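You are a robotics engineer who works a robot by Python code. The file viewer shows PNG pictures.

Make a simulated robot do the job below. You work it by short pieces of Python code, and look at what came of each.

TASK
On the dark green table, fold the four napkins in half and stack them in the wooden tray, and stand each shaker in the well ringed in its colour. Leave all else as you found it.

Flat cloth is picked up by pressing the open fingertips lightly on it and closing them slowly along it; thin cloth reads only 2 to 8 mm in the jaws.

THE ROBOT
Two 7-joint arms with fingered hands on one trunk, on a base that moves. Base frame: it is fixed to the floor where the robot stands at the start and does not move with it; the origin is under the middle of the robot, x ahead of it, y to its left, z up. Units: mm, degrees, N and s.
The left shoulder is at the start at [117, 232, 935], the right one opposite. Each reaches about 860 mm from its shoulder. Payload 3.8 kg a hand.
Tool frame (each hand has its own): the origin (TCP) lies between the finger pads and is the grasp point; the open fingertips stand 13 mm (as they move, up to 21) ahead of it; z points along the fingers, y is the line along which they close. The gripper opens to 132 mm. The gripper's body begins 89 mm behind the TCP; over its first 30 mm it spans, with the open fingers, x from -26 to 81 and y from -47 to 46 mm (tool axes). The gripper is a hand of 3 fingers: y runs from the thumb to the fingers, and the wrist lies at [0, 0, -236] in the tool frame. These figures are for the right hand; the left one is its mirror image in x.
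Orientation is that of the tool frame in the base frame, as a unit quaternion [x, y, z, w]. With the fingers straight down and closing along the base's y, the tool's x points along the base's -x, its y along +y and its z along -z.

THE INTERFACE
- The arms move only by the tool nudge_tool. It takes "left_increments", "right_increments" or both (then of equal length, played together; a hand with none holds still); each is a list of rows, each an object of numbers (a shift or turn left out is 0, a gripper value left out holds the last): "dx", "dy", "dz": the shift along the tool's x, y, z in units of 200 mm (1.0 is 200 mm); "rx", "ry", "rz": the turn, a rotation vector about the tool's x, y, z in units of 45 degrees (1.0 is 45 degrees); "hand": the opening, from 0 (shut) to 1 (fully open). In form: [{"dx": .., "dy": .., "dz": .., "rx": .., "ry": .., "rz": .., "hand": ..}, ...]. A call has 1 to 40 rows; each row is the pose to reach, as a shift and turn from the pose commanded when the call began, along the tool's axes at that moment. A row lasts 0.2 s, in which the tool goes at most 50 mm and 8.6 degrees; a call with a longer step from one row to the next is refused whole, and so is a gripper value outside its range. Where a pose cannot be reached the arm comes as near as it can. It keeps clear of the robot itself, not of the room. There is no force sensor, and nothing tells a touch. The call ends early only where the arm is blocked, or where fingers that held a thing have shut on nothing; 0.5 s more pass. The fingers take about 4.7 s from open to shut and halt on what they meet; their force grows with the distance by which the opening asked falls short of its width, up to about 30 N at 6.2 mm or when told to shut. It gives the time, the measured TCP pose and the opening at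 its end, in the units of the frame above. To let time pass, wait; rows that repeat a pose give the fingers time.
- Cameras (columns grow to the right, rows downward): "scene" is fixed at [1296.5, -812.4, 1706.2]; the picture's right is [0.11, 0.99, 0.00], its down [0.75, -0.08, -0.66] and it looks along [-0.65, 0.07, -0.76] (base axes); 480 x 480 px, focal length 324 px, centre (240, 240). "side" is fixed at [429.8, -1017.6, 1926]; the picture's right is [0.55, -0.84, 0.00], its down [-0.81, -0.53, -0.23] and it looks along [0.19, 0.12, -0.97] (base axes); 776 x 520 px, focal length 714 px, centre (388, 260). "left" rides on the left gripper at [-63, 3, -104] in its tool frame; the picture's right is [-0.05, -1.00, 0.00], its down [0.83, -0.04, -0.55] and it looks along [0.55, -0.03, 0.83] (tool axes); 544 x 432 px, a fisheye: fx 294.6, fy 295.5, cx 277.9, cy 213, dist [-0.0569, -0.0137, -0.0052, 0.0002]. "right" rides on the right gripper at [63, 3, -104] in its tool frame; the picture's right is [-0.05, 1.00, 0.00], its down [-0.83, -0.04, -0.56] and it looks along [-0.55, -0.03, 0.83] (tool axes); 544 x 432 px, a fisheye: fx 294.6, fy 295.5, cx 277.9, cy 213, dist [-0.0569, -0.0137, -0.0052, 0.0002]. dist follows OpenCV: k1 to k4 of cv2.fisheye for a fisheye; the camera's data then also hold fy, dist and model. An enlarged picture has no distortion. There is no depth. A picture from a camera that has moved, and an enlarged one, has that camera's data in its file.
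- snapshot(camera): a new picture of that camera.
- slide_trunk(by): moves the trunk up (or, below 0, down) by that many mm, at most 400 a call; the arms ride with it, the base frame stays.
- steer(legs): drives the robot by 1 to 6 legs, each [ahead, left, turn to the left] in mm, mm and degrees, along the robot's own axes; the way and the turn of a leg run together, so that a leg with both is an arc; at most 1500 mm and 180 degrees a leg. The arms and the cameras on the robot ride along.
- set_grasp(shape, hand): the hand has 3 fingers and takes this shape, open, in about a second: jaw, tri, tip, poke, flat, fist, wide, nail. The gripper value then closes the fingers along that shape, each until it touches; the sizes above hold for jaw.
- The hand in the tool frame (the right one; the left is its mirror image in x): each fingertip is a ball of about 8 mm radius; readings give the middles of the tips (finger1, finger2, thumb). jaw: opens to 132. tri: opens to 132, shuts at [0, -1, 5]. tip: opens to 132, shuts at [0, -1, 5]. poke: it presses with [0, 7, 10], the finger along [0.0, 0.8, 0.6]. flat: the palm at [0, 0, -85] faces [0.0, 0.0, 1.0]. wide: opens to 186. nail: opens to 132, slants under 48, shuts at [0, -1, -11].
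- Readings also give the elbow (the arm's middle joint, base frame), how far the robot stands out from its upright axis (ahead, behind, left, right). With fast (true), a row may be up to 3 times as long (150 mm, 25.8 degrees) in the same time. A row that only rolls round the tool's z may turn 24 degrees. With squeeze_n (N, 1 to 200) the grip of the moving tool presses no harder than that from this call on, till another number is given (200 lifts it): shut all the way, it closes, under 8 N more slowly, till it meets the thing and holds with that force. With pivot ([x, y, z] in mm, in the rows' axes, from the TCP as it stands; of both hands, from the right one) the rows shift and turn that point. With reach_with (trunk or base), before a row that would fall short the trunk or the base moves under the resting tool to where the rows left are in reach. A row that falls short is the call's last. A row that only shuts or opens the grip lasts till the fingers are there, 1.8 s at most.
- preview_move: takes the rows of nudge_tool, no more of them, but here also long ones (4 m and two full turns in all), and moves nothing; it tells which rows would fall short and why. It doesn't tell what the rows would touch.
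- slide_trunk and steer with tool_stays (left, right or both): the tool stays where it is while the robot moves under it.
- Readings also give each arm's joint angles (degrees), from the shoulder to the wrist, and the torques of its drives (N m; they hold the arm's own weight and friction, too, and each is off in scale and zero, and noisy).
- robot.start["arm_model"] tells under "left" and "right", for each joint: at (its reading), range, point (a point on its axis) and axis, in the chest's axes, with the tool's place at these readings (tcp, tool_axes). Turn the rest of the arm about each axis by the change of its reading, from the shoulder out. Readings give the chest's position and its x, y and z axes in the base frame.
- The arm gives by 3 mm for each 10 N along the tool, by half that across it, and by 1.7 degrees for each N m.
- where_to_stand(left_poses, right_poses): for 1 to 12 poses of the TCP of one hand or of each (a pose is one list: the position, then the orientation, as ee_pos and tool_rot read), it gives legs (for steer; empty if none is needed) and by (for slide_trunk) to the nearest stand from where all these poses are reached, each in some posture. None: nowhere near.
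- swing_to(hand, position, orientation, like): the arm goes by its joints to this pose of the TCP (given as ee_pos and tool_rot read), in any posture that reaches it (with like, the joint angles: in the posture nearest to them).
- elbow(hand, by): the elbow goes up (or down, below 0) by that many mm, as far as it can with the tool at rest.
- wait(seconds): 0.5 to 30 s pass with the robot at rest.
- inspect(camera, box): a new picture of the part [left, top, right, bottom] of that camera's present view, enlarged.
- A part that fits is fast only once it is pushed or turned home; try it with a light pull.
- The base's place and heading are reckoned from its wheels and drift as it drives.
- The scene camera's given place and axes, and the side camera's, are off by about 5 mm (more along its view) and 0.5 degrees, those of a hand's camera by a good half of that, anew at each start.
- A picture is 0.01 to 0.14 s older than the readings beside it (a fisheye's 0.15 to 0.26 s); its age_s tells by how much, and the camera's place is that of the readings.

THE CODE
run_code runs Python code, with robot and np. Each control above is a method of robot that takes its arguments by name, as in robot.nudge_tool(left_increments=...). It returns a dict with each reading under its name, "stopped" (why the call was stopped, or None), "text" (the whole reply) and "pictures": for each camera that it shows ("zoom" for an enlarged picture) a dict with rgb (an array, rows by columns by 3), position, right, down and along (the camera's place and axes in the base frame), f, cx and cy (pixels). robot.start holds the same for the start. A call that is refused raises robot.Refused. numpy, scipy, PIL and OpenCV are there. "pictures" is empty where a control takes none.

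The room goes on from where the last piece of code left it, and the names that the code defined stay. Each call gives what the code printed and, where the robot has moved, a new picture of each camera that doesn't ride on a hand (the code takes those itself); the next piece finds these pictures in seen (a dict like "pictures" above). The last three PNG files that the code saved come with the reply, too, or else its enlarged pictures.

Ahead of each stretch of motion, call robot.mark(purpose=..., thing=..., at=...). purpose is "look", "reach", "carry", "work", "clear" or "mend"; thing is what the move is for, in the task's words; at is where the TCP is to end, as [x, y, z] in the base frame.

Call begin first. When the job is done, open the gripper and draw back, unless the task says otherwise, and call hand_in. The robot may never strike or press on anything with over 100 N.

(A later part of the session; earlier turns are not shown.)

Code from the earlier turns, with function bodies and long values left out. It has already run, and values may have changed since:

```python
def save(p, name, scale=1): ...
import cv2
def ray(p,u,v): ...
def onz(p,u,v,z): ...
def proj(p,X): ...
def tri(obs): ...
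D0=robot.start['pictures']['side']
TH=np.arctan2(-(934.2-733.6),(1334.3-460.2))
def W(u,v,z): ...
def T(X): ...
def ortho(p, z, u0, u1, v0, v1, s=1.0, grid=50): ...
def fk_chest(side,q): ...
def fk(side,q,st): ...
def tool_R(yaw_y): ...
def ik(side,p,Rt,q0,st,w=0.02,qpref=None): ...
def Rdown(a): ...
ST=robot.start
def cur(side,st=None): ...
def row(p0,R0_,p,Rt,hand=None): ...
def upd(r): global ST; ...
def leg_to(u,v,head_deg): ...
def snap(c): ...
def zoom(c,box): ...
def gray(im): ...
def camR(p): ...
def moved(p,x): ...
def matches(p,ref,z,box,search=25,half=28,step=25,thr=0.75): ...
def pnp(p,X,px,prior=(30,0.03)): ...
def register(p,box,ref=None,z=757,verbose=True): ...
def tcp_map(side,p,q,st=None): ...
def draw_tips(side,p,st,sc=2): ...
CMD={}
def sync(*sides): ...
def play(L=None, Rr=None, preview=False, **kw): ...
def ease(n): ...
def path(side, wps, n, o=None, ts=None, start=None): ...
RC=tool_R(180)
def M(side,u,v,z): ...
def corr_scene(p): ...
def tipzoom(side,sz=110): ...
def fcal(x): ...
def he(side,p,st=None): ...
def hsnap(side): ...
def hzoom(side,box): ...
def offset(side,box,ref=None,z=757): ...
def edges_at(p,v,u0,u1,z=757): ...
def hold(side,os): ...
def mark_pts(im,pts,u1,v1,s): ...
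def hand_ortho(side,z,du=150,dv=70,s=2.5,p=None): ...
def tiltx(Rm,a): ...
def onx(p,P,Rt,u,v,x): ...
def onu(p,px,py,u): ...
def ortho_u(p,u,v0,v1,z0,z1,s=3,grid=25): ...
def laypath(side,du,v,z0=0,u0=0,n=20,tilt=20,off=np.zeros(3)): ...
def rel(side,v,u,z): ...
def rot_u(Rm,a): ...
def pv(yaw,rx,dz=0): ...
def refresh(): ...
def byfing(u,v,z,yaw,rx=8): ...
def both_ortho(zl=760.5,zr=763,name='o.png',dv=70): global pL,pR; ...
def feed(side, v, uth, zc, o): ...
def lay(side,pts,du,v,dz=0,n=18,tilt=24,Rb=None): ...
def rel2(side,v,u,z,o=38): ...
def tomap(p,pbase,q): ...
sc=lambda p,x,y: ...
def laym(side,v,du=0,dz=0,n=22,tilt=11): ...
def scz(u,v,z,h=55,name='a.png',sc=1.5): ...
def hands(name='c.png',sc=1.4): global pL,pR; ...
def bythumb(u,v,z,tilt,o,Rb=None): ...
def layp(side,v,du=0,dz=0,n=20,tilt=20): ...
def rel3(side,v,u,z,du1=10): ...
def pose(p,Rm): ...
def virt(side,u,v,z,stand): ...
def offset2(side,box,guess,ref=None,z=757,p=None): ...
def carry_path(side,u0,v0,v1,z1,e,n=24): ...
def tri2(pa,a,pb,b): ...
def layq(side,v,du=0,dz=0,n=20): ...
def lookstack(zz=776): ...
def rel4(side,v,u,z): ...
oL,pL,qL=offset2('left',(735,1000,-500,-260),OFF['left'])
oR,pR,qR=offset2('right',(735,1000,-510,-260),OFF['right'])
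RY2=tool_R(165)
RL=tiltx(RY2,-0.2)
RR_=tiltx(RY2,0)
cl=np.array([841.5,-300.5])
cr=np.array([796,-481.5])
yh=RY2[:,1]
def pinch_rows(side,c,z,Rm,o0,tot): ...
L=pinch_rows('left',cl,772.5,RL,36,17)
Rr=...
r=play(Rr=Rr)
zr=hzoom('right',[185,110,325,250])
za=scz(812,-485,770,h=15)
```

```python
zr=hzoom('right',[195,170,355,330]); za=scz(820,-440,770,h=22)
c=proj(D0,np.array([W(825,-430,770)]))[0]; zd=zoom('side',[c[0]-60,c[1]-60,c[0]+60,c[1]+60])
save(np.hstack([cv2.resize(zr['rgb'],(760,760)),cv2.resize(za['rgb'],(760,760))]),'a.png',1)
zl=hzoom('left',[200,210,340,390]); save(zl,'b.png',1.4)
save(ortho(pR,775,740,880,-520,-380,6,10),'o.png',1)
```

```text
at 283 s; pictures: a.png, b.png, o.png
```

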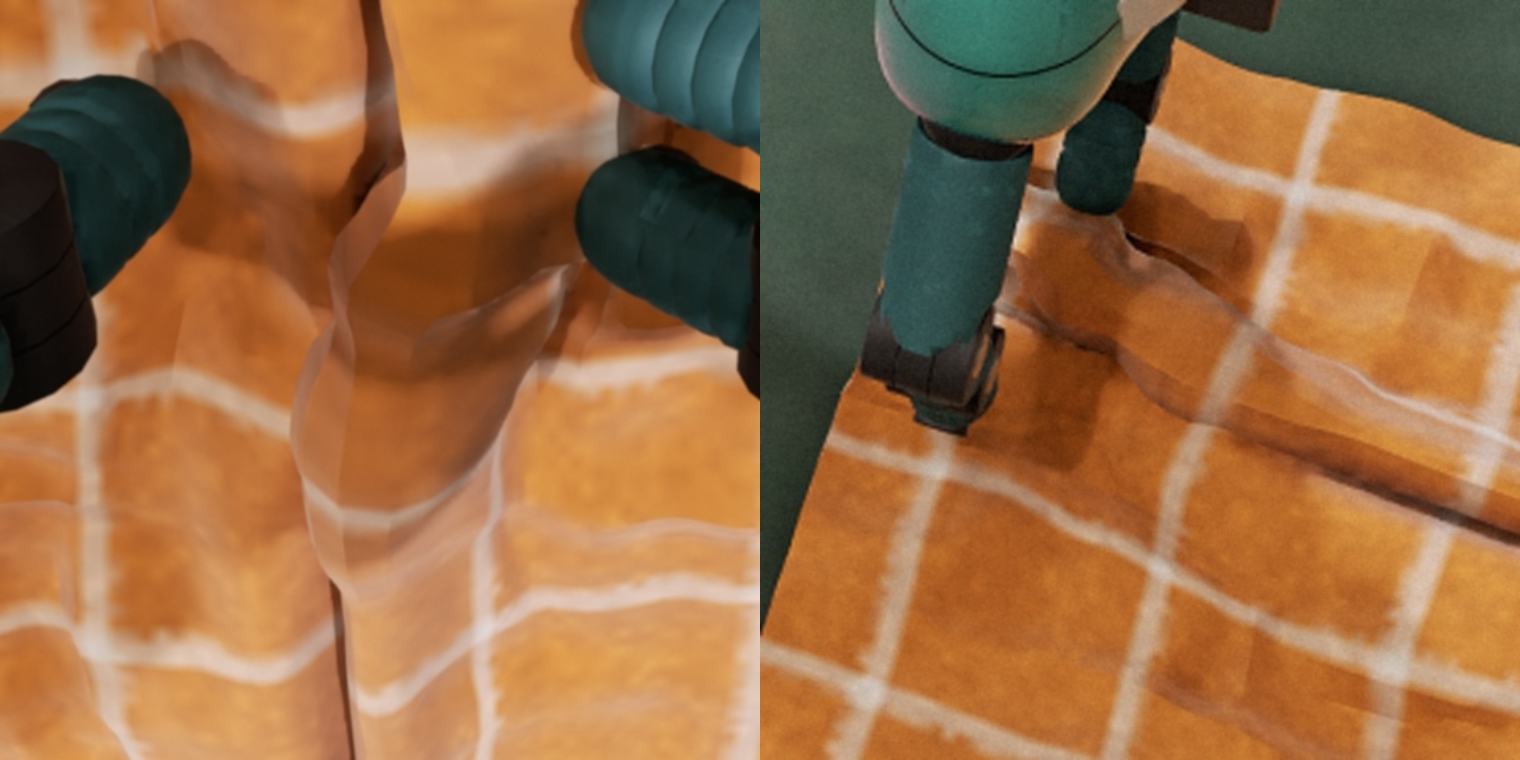

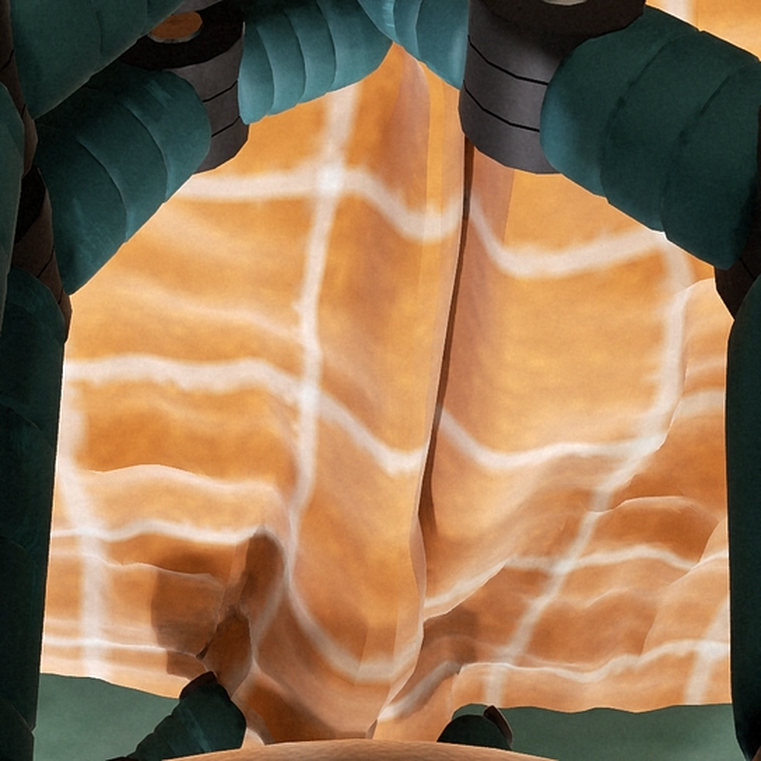

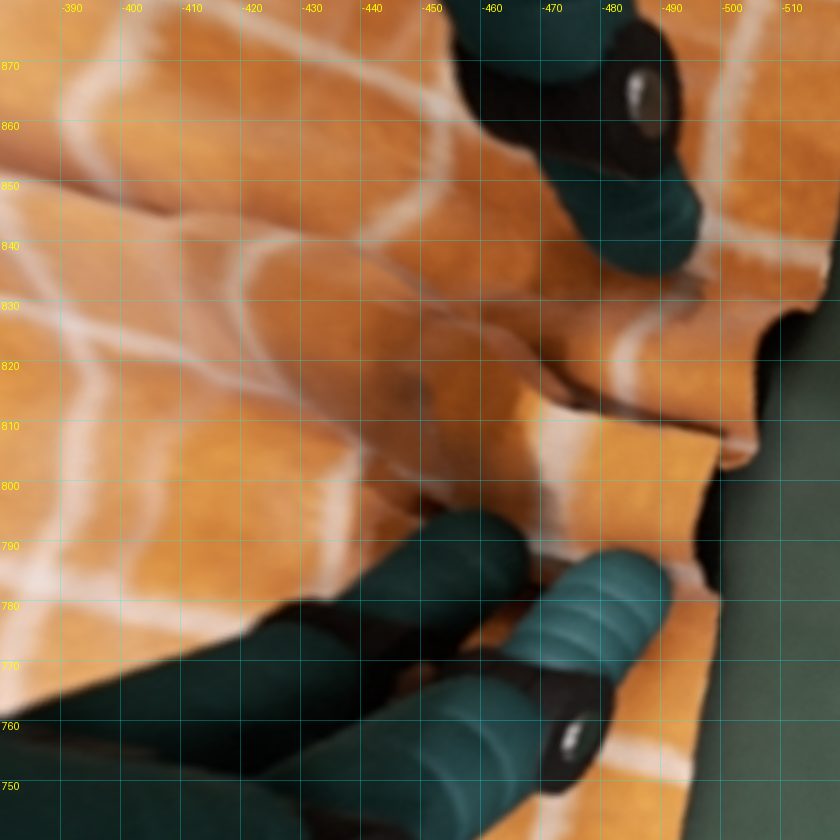

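```python
g=W(816,-469,778.2)
robot.mark(purpose='reach',thing='orange napkin',at=[float(x) for x in g])
Rr=path('right',[(W(814,-473,794),RR_),(W(816,-469,787),RR_),(g,RR_)],7,o=44)+[(g,RR_,0),(g,RR_,0)]
r=play(Rr=Rr)
both_ortho(762,764); hands(); z1=scz(840,-385,780,h=50)
```

```text
right at [ 815.9 -468.7  778.4] err [-0.1  0.3  0.2] 0.3 deg grip 0.0 tips [[12.5, 4.4, 6.2], [-11.9, 5.7, 6.4], [0.7, -5.0, 4.8]] q [134.5, 42.6, -80.1, 71.0, 100.7, -93.5, -106.8]
at 288 s; pictures: scene, side, o.png, c.png, a.png
```

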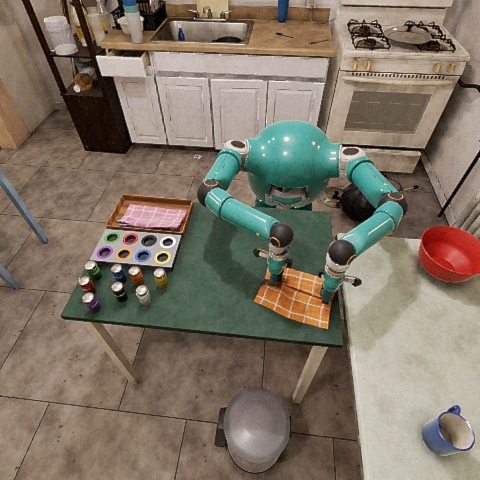

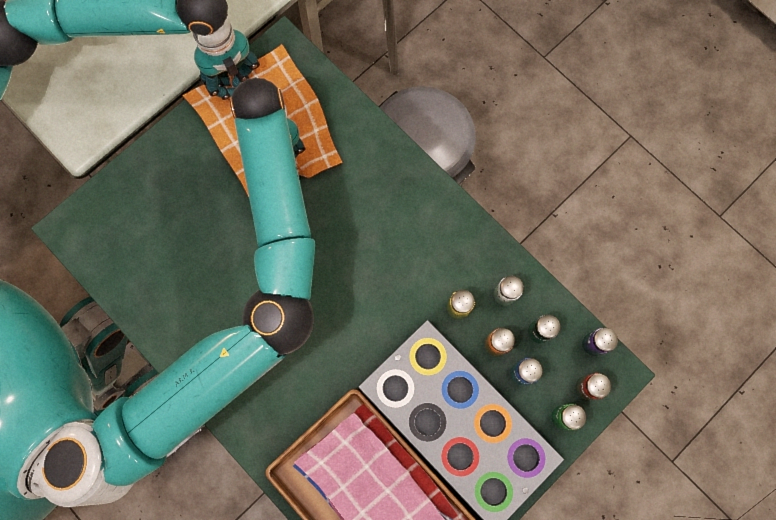

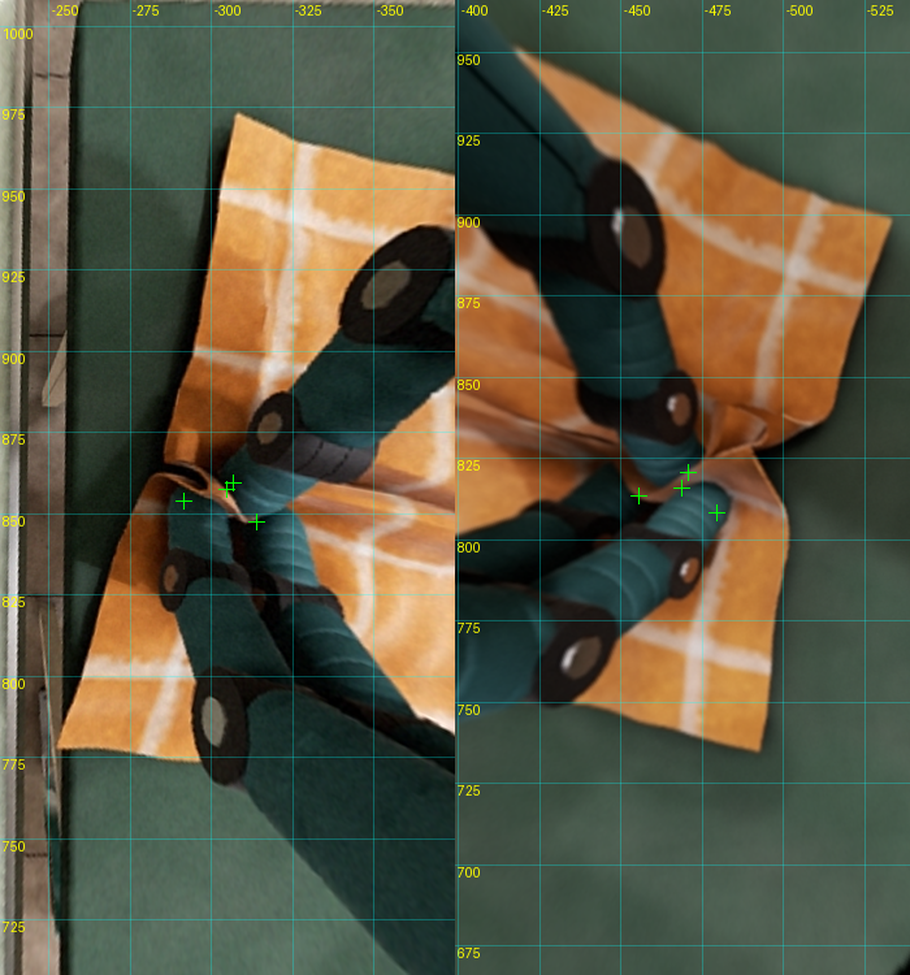

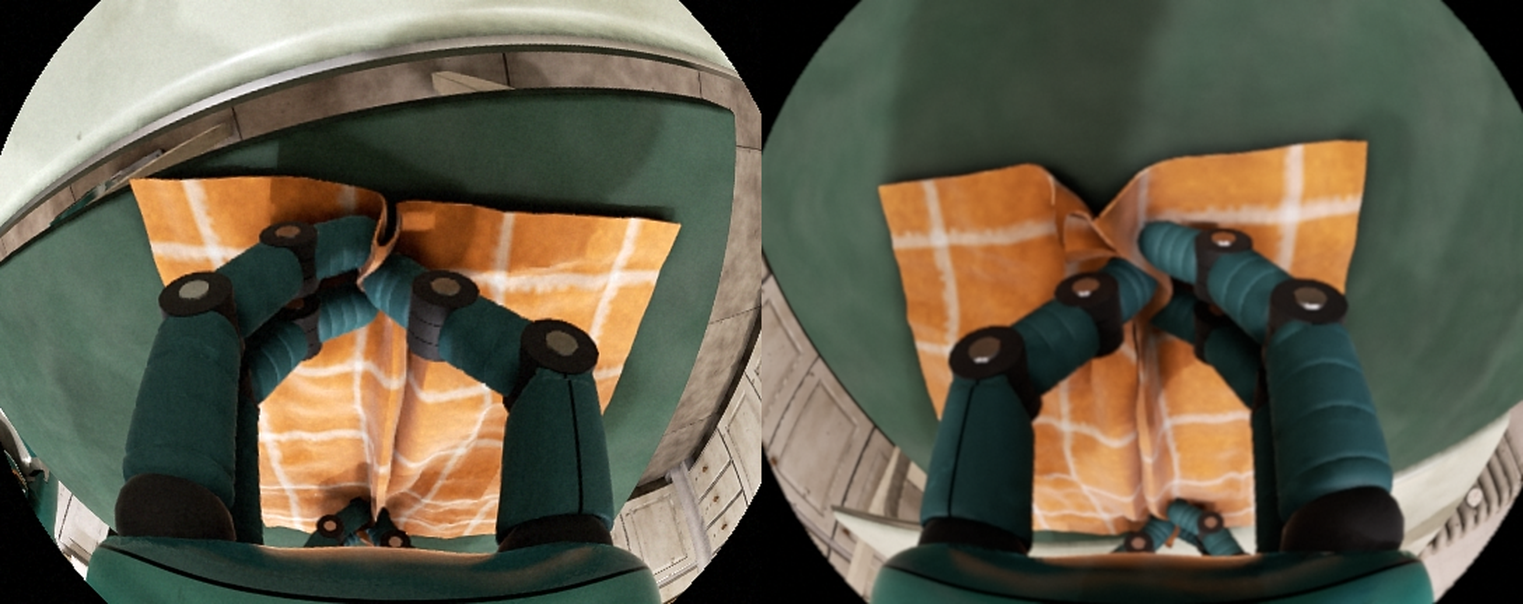

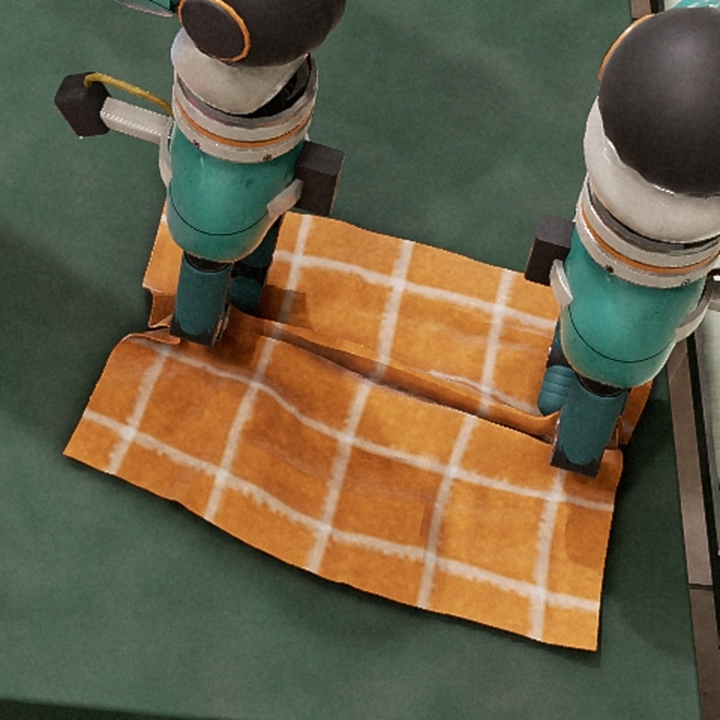

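```python
sync()
robot.mark(purpose='work',thing='orange napkin',at=[float(x) for x in W(800,-390,900)])
def pairpose(cu,cv,z,yaw,sep,tilt=0):
    Rm=tiltx(tool_R(yaw),tilt); a=np.radians(yaw-180); d=np.array([-np.sin(a),np.cos(a)])*sep/2
    return (W(cu+d[0],cv+d[1],z-1),Rm),(W(cu-d[0],cv-d[1],z+1),Rm)
pl,pr=T(CMD['left'][0]),T(CMD['right'][0]); c=(pl+pr)/2; sep=np.linalg.norm((pl-pr)[:2]); print(c,sep,np.degrees(np.arctan2((pl-pr)[0],(pl-pr)[1])))
w=[pairpose(c[0],c[1],800,166,sep-2),pairpose(c[0]-5,c[1],850,168,sep-3),pairpose(c[0]-40,c[1]-8,905,176,sep-3)]
L=path('left',[a for a,b in w],12,ts=[0,.2,.55,1]); Rr=path('right',[b for a,b in w],12,ts=[0,.2,.55,1])
t=play(L,Rr,preview=True); print(t[:200])
if t.startswith('every'):
    r=play(L,Rr); hands(); z1=scz(800,-390,860,h=50)
```

```text
[ 836.7 -386.8  775.6] 168.96724534654635 14.261635430146319
every row is in reach
left fingertips at the last pose, as now bent (base frame): [[709.0, -469.0, 899.0], [702.0, -492.0, 899.0], [716.0, -483.0, 903.0]]
right fingertips at the last pose, as now ben
left at [ 803.1 -310.6  902.5] err [ 0.6  1.4 -1.5] 0.3 deg grip 8.6 tips [[-11.9, 7.5, 3.4], [11.5, 7.3, 3.2], [1.3, -2.2, -0.9]] q [144.3, 54.1, -77.5, 72.1, -73.1, 105.6, 48.3]
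right at [ 790.8 -477.1  905.9] err [-0.2  0.5 -0.1] 0.4 deg grip 0.0 tips [[12.5, 4.4, 6.2], [-11.9, 5.7, 6.4], [0.7, -5.0, 4.8]] q [146.0, 44.4, -76.5, 68.1, 107.0, -105.5, -117.9]
at 291 s; pictures: scene, side, c.png, a.png
```

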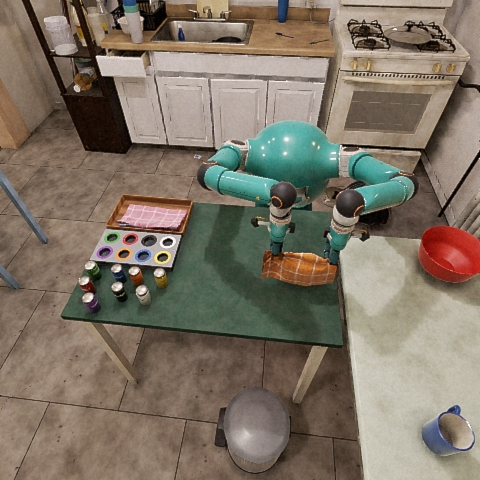

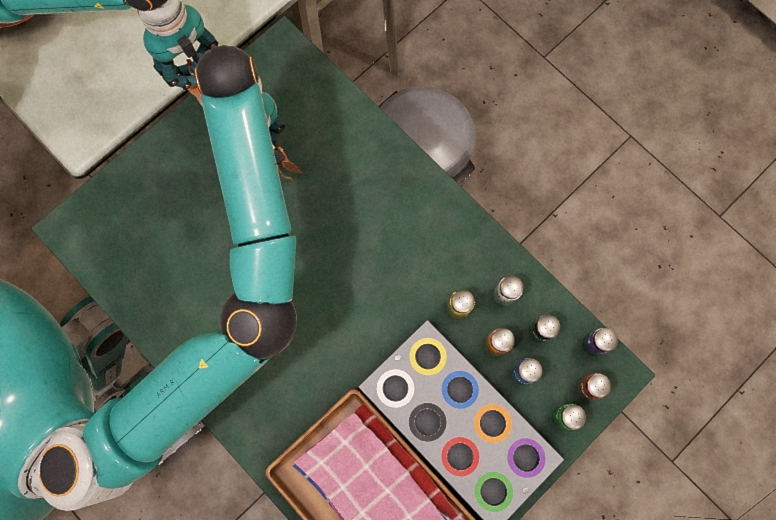

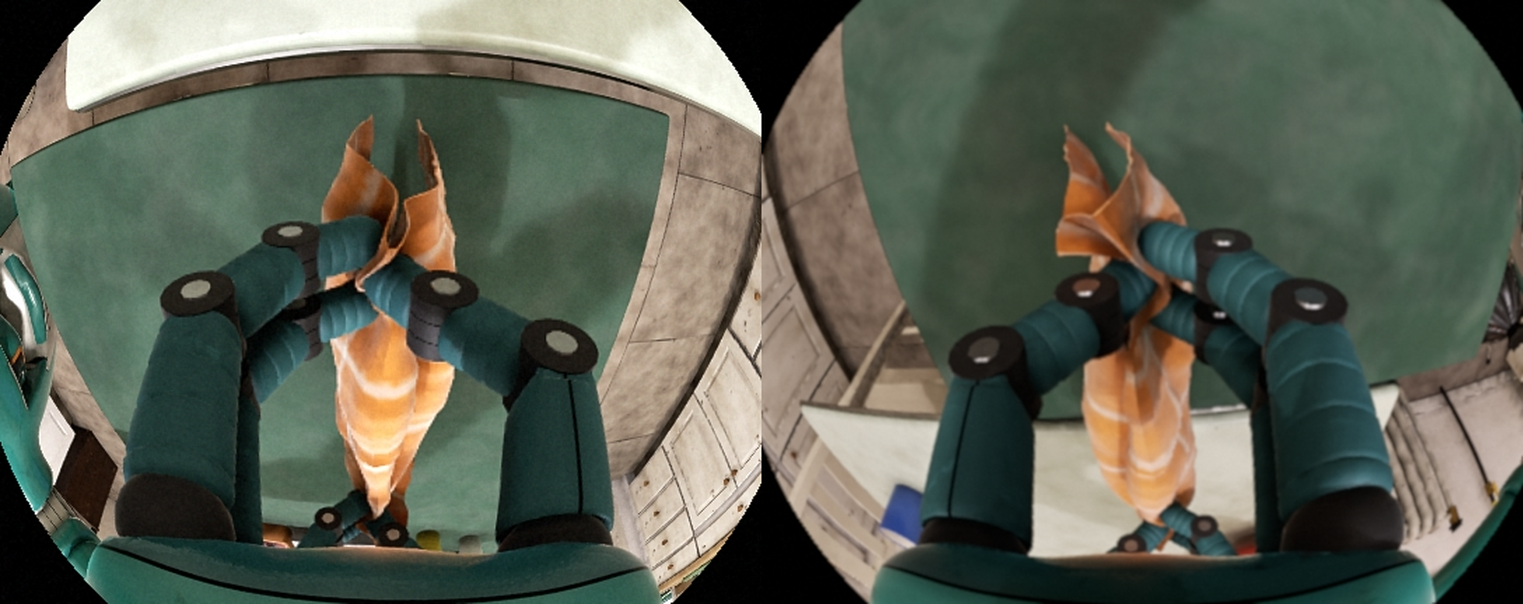

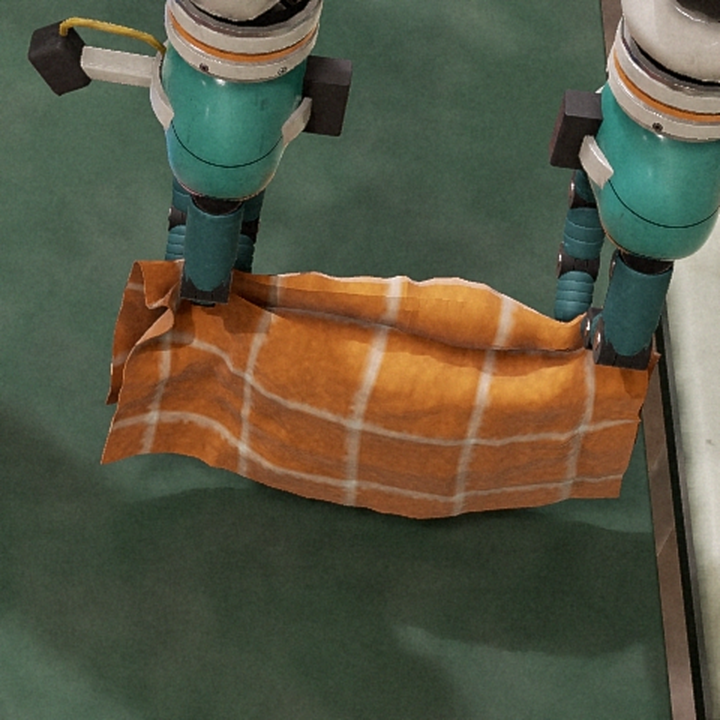

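```python
B=T(list(ST['robot x, y, heading'][:2])+[0]); stand=np.array([130,-835]); dB=B[:2]-stand
w=[pairpose(690,-440,915,180,166),pairpose(478+dB[0],-957.5+dB[1],920,180,166)]
L=path('left',[a for a,b in w],13); Rr=path('right',[b for a,b in w],13)
t=play(L,Rr,preview=True); print(t[:200])
if t.startswith('every'):
    robot.mark(purpose='carry',thing='orange napkin',at=[float(x) for x in W(578,-958,812)])
    r=play(L,Rr)
    if not r['stopped']:
        r=upd(robot.steer(legs=[leg_to(130,-835,np.degrees(TH))])); sync()
        print(T(r['left_ee_pos']),T(r['right_ee_pos']),T(list(r['robot x, y, heading'][:2])+[0]),r['robot x, y, heading'],r['time'])
    z1=scz(500,-975,840,h=50); hands()
    save(np.hstack([ortho(pL,776,420,660,-1000,-800,2.5,25),ortho(pR,778,420,660,-1160,-960,2.5,25)]),'o.png',1.3)
```

```text
every row is in reach
left fingertips at the last pose, as now bent (base frame): [[425.0, -561.0, 914.0], [418.0, -584.0, 914.0], [432.0, -575.0, 918.0]]
right fingertips at the last pose, as now ben
left at [ 546.  -463.2  916.6] err [-1.   3.4 -2.4] 0.4 deg grip 6.2 tips [[-11.9, 7.5, 3.4], [11.8, 7.0, 4.4], [1.3, -2.2, -0.9]] q [156.4, 43.3, -71.1, 108.5, -55.1, 95.0, 103.1]
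right at [ 546.2 -632.5  921.1] err [-0.9  0.1  0.1] 0.2 deg grip 0.0 tips [[12.5, 4.4, 6.2], [-11.9, 5.7, 6.4], [0.7, -5.0, 4.8]] q [147.8, 87.7, -62.9, 129.2, 132.0, -105.8, -97.5]
[ 478.4 -860.   916.5] [  480.1 -1028.5   920.8] [ 136.  -825.7    0. ] [-52.1, -835.2, -12.6] 298.7
at 299 s; pictures: scene, side, a.png, c.png, o.png
```

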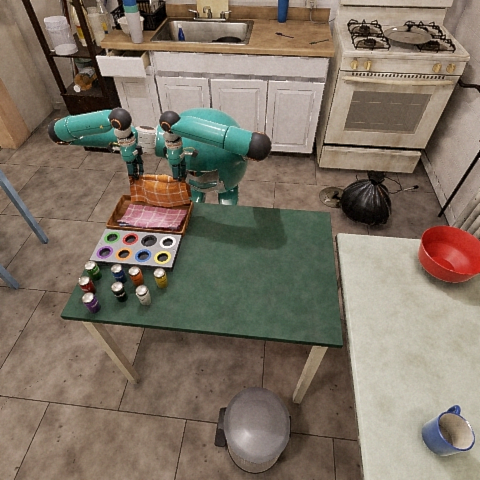

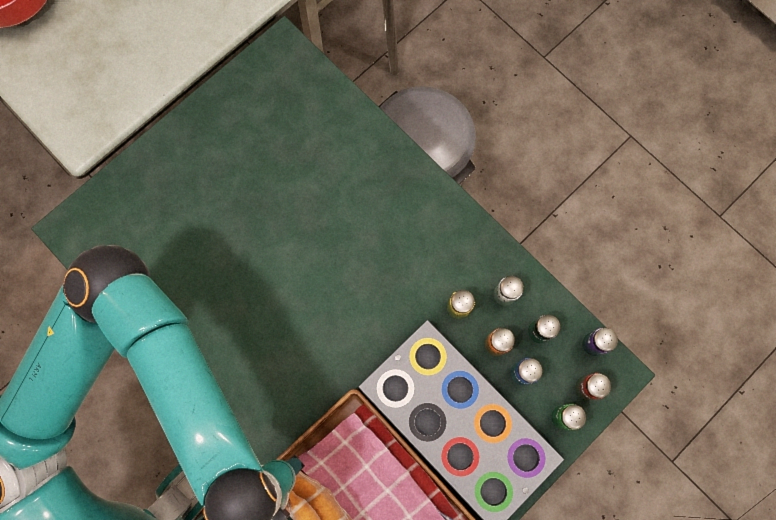

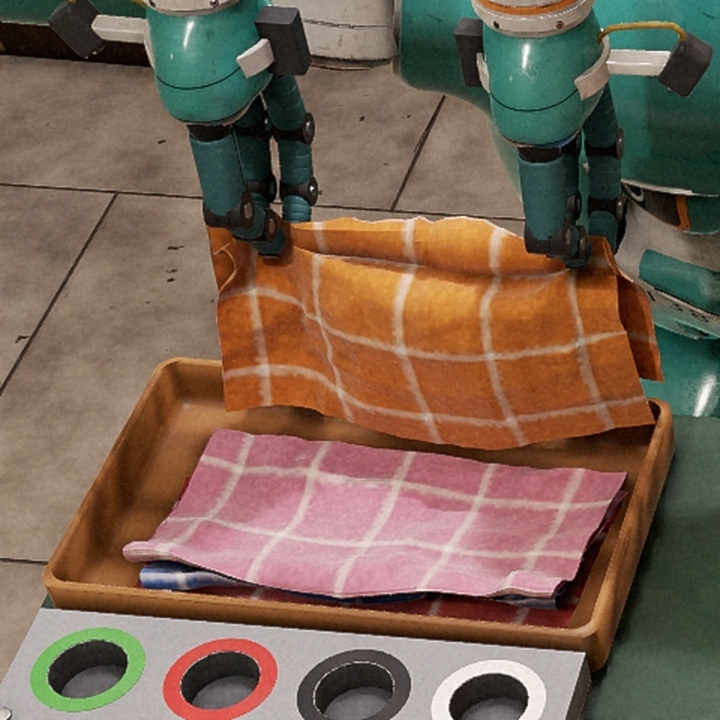

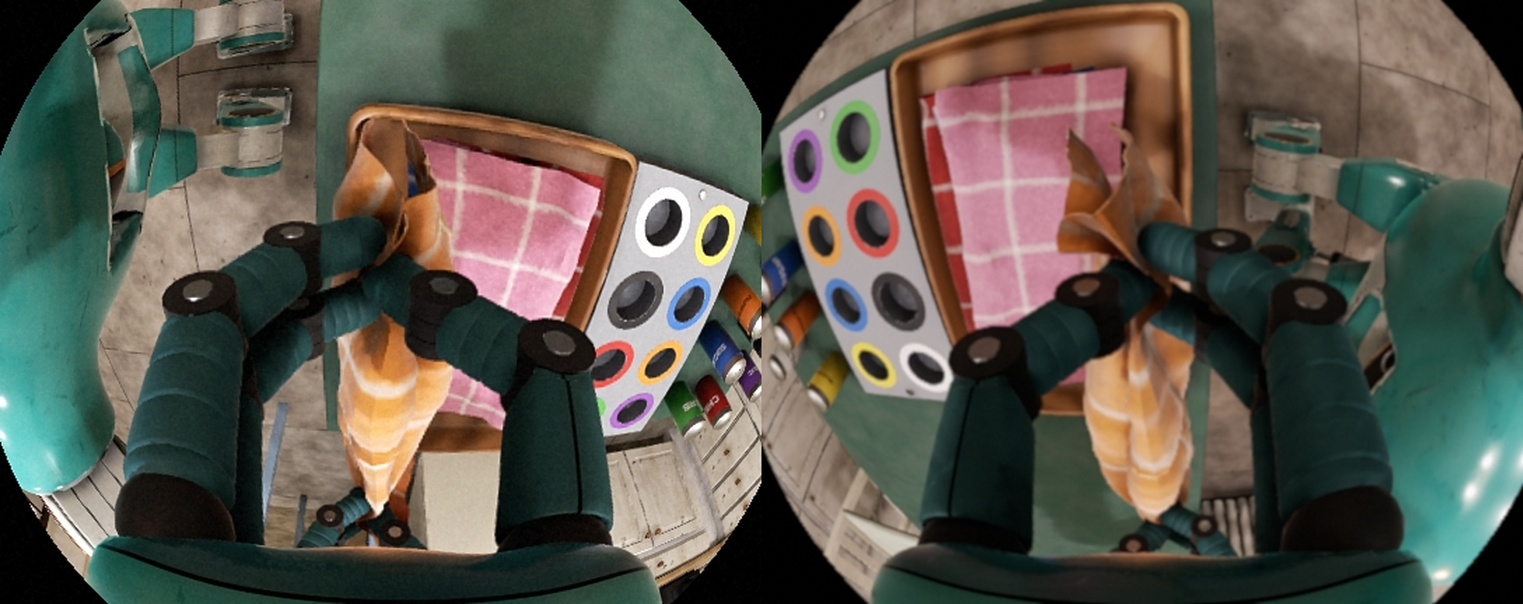

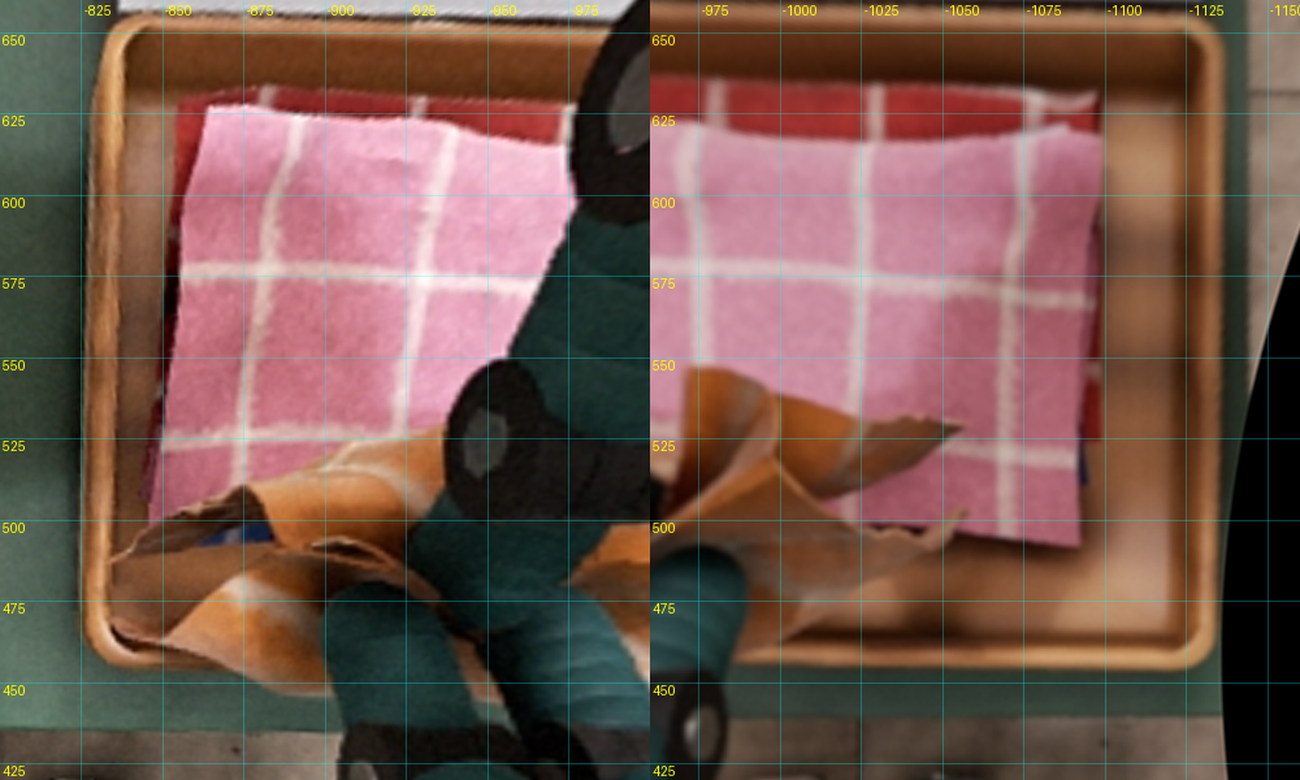

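```python
def layo(side,v,du=0,dz=0,n=21):
    v0=T(CMD[side][0])[1]
    pts=[(478,908,5,.8),(480,895,8,1),(487,878,11,1),(501,862,13,1),(523,845,16,1),(550,827,18,1),(578,812,20,1)]
    return path(side,[(W(u+du,v0+(v-v0)*f,z+dz),tiltx(RC,-t)) for u,z,t,f in pts],n)
Ls=layo('left',-880,du=0,dz=-2); Rs=layo('right',-1047,du=-6,dz=0)
t=play(Ls,Rs,preview=True); print(t[:400])
if t.startswith('every'):
    r=play(Ls,Rs); lookstack(778)
```

```text
every row is in reach
left fingertips at the last pose, as now bent (base frame): [[362.0, -974.0, 810.0], [356.0, -997.0, 809.0], [370.0, -988.0, 810.0]]
right fingertips at the last pose, as now bent (base frame): [[314.0, -1159.0, 808.0], [319.0, -1135.0, 808.0], [326.0, -1149.0, 806.0]]
left at [ 578.8 -880.3  810. ] err [ 0.8 -0.3  0. ] 0.2 deg grip 5.9 tips [[-11.9, 7.5, 3.4], [11.8, 7.0, 4.4], [1.3, -2.2, -0.9]] q [138.2, 35.0, -77.7, 81.8, -57.4, 97.8, 79.7]
right at [  572.  -1047.    811.6] err [-0.   0.  -0.4] 0.1 deg grip 0.0 tips [[12.5, 4.4, 6.2], [-11.9, 5.7, 6.4], [0.7, -5.0, 4.8]] q [128.1, 79.3, -73.5, 107.7, 122.1, -105.4, -118.1]
at 304 s; pictures: scene, side, a.png, c.png, o.png
```

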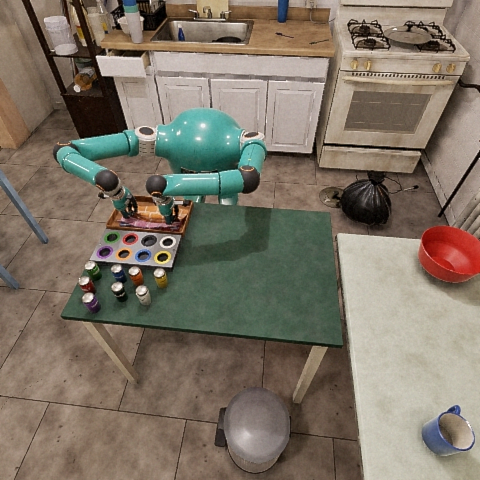

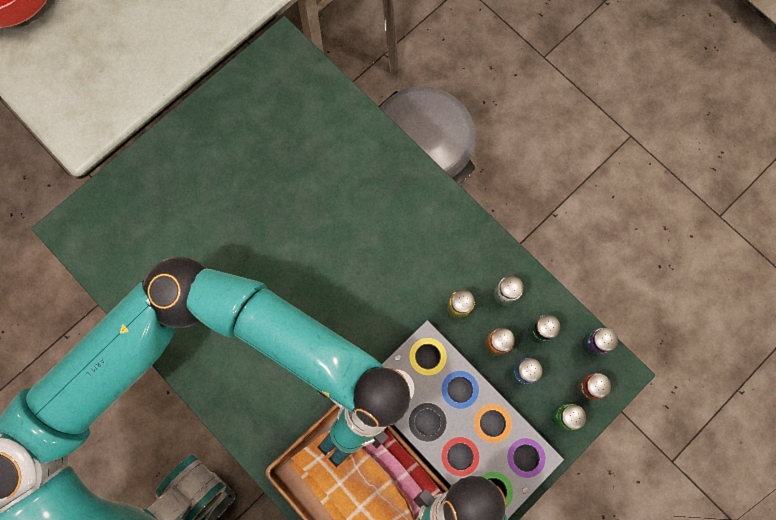

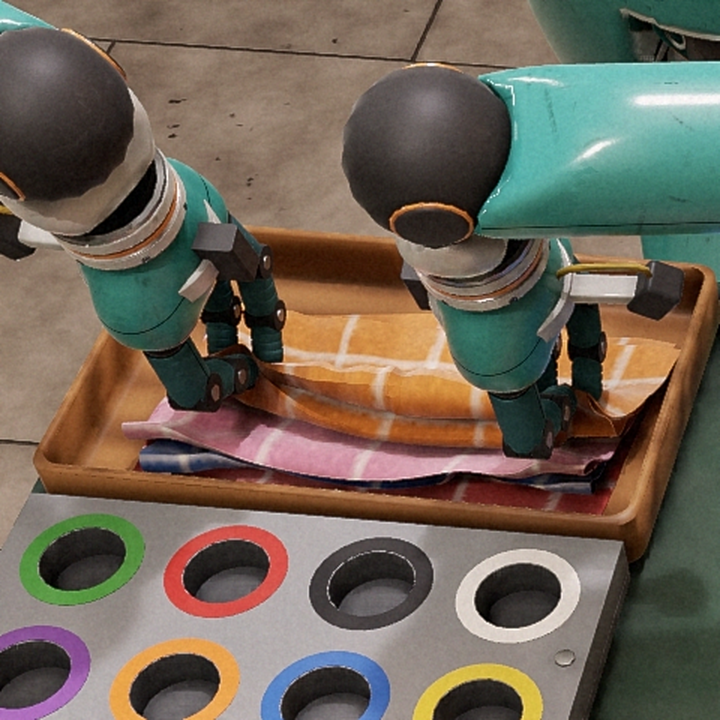

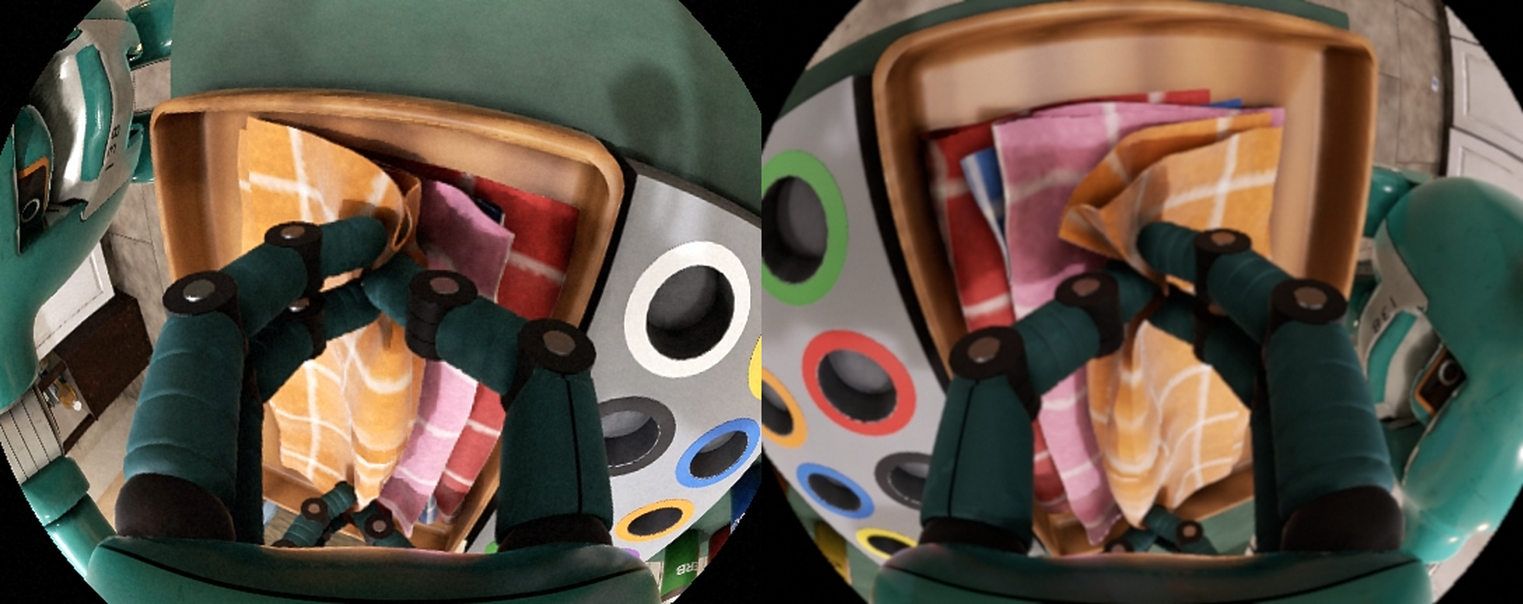

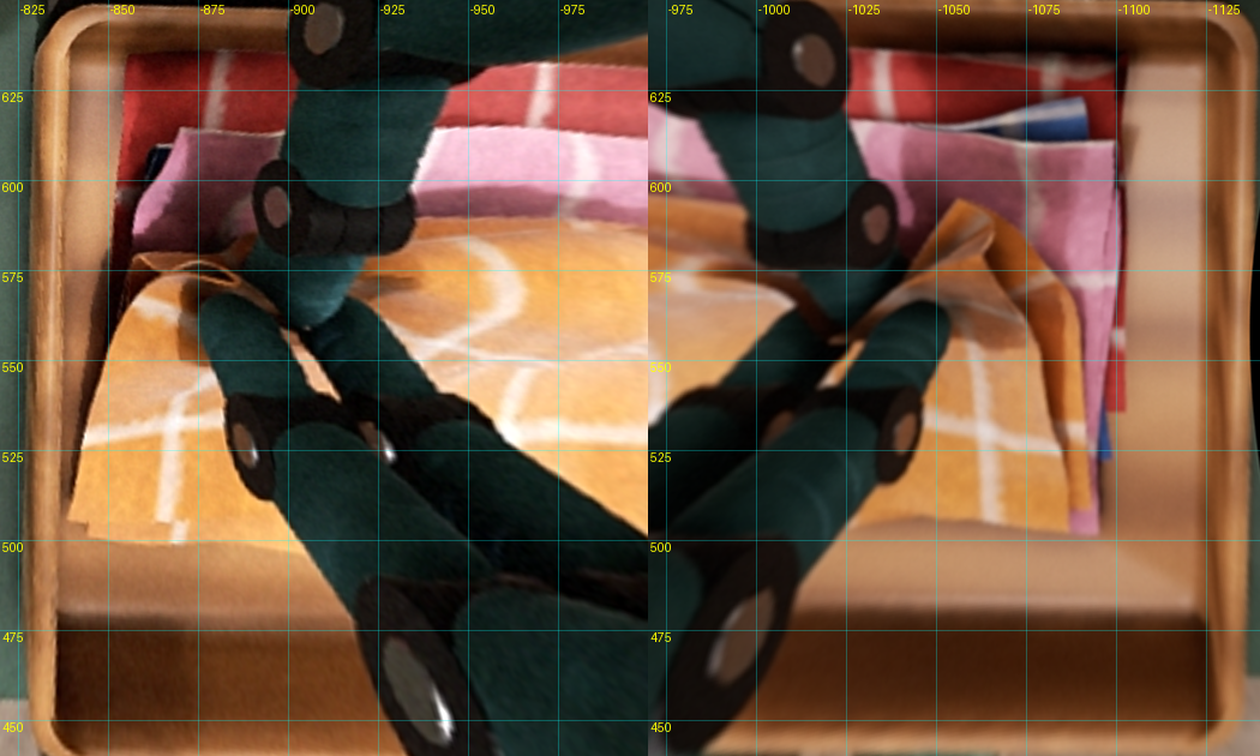

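```python
Ls=rel4('left',-882,579,806); Rs=rel4('right',-1049,573,808)
t=play(Ls,Rs,preview=True); print(t[:200])
if t.startswith('every'):
    robot.mark(purpose='clear',thing='orange napkin',at=[float(x) for x in W(624,-965,892)])
    r=play(Ls,Rs); lookstack(778)
```

```text
every row is in reach
left fingertips at the last pose, as now bent (base frame): [[410.0, -987.0, 888.0], [404.0, -1010.0, 887.0], [417.0, -1001.0, 892.0]]
right fingertips at the last pose, as now b
left at [ 627.  -882.2  891.4] err [ 0.  -0.2  0.4] 0.3 deg grip 43.3 tips [[-11.1, 29.7, 4.6], [11.7, 30.1, 4.9], [-1.3, -30.7, 4.4]] q [149.6, 36.2, -77.2, 80.4, -67.0, 99.6, 79.2]
right at [  620.5 -1049.3   892.6] err [-0.5 -0.3 -0.4] 0.2 deg grip 45.2 tips [[11.9, 30.1, 4.8], [-12.5, 30.1, 4.5], [-0.5, -31.0, 3.7]] q [137.6, 80.7, -68.1, 106.7, 113.3, -106.8, -118.4]
at 308 s; pictures: scene, side, a.png, c.png, o.png
```

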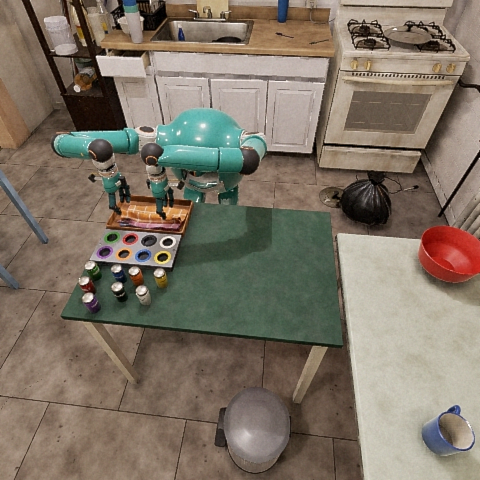

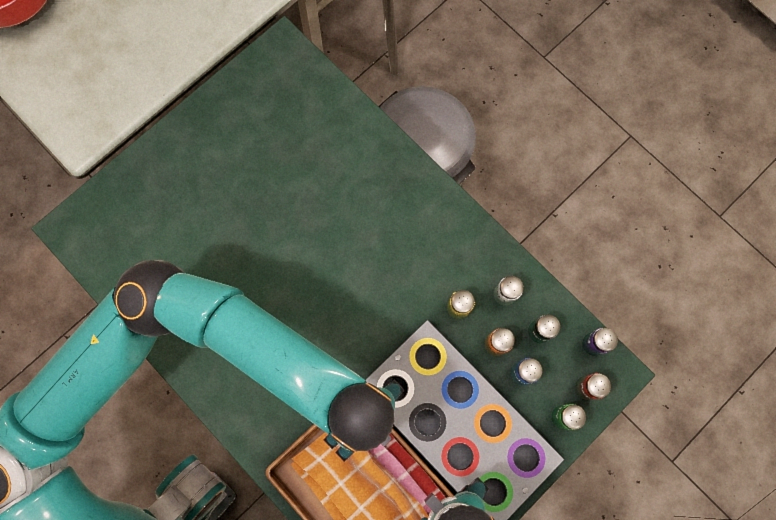

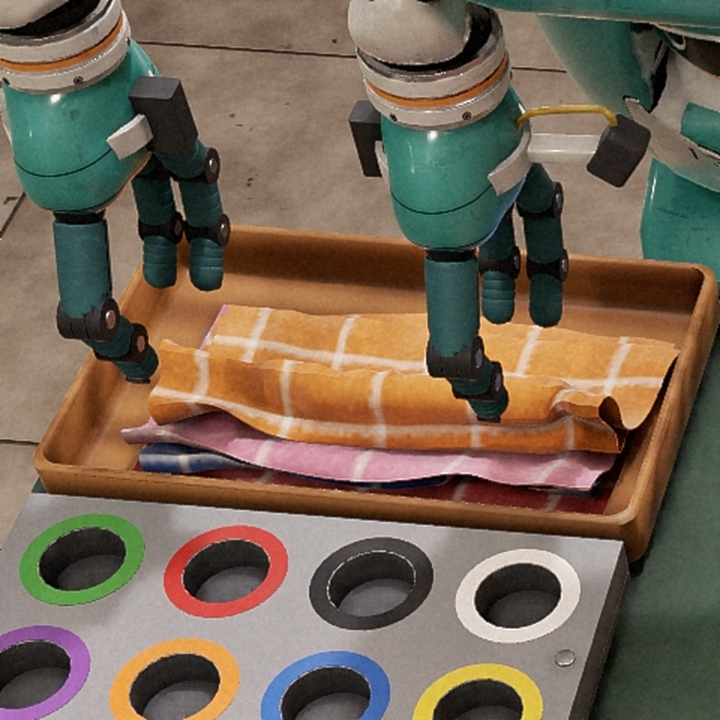

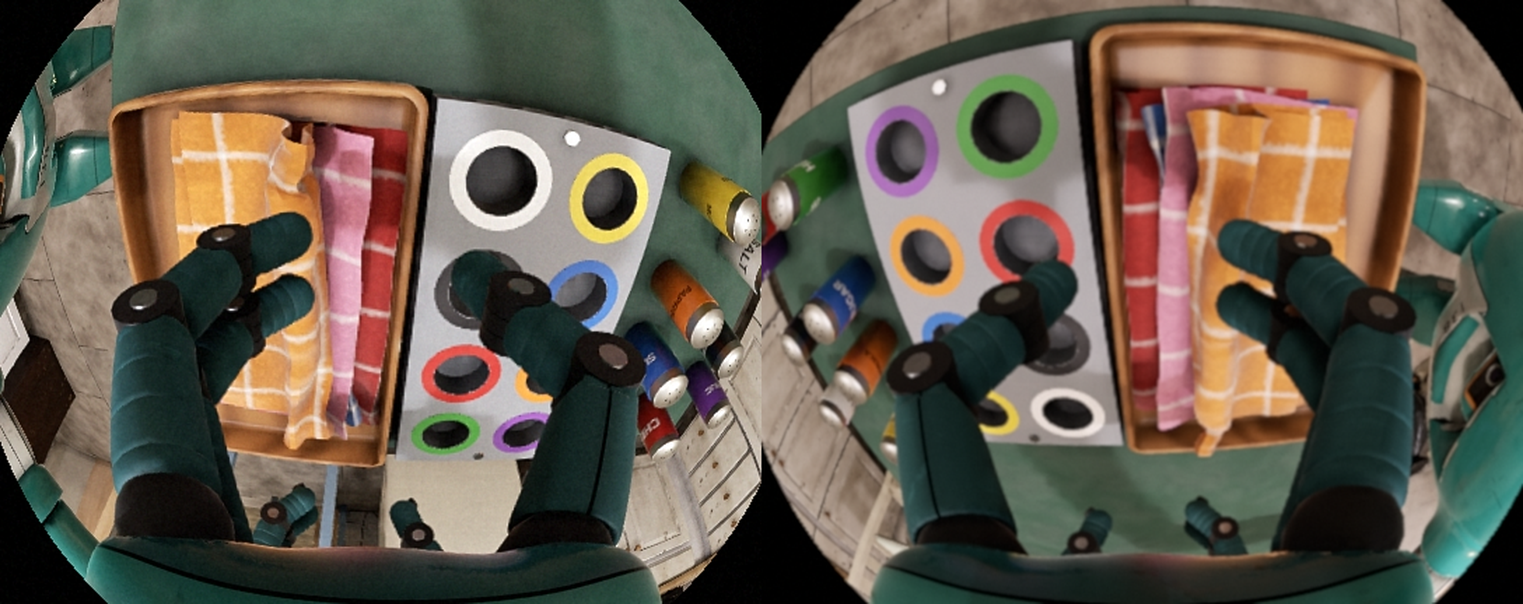

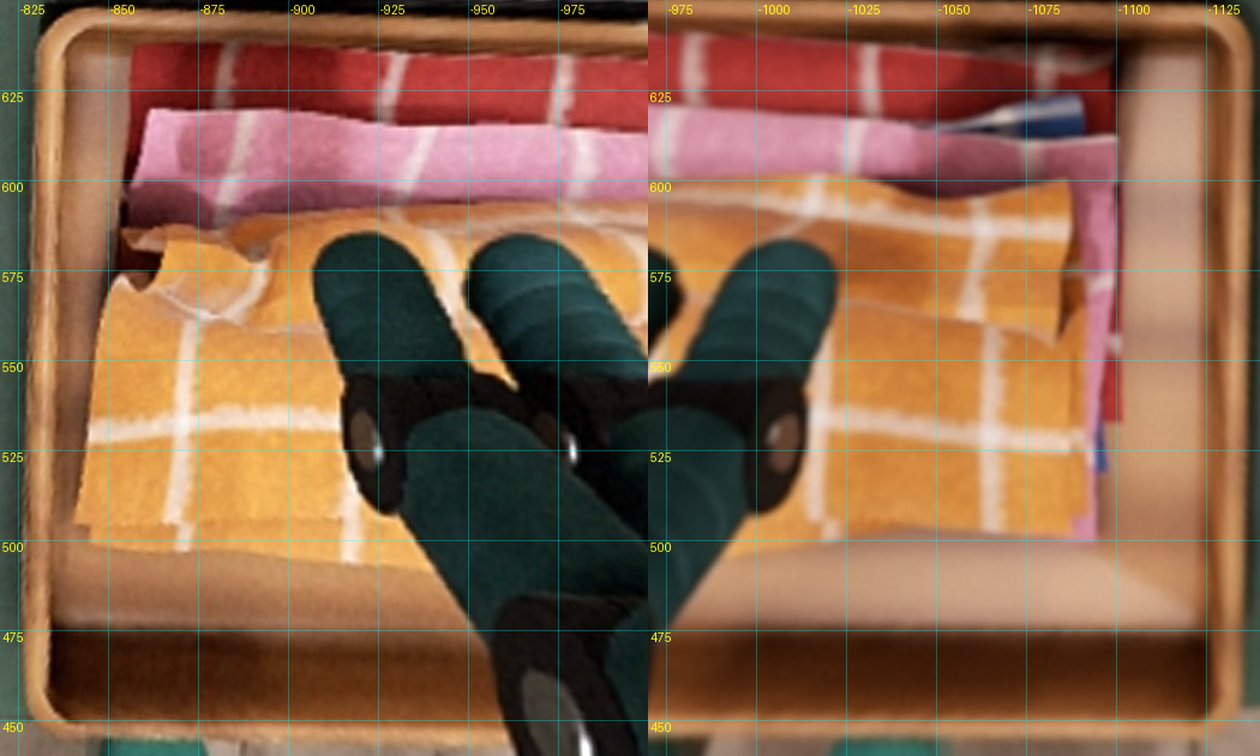

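```python
print({s:T(cur(s)[0]).round(1) for s in ('left','right')}, ST['time'])
zl=hzoom('left',[150,60,290,200]); zr=hzoom('right',[270,50,410,190])
save(np.hstack([zl['rgb'],zr['rgb']]),'c.png',1.4)
za=scz(570,-1060,790,h=20); zb=scz(570,-880,790,h=20)
save(np.hstack([za['rgb'],zb['rgb']]),'a.png',1.5)
```

```text
{'left': array([ 627. , -882.2,  891.4]), 'right': array([  620.5, -1049.3,   892.6])} 307.9
at 308 s; pictures: c.png, a.png
```

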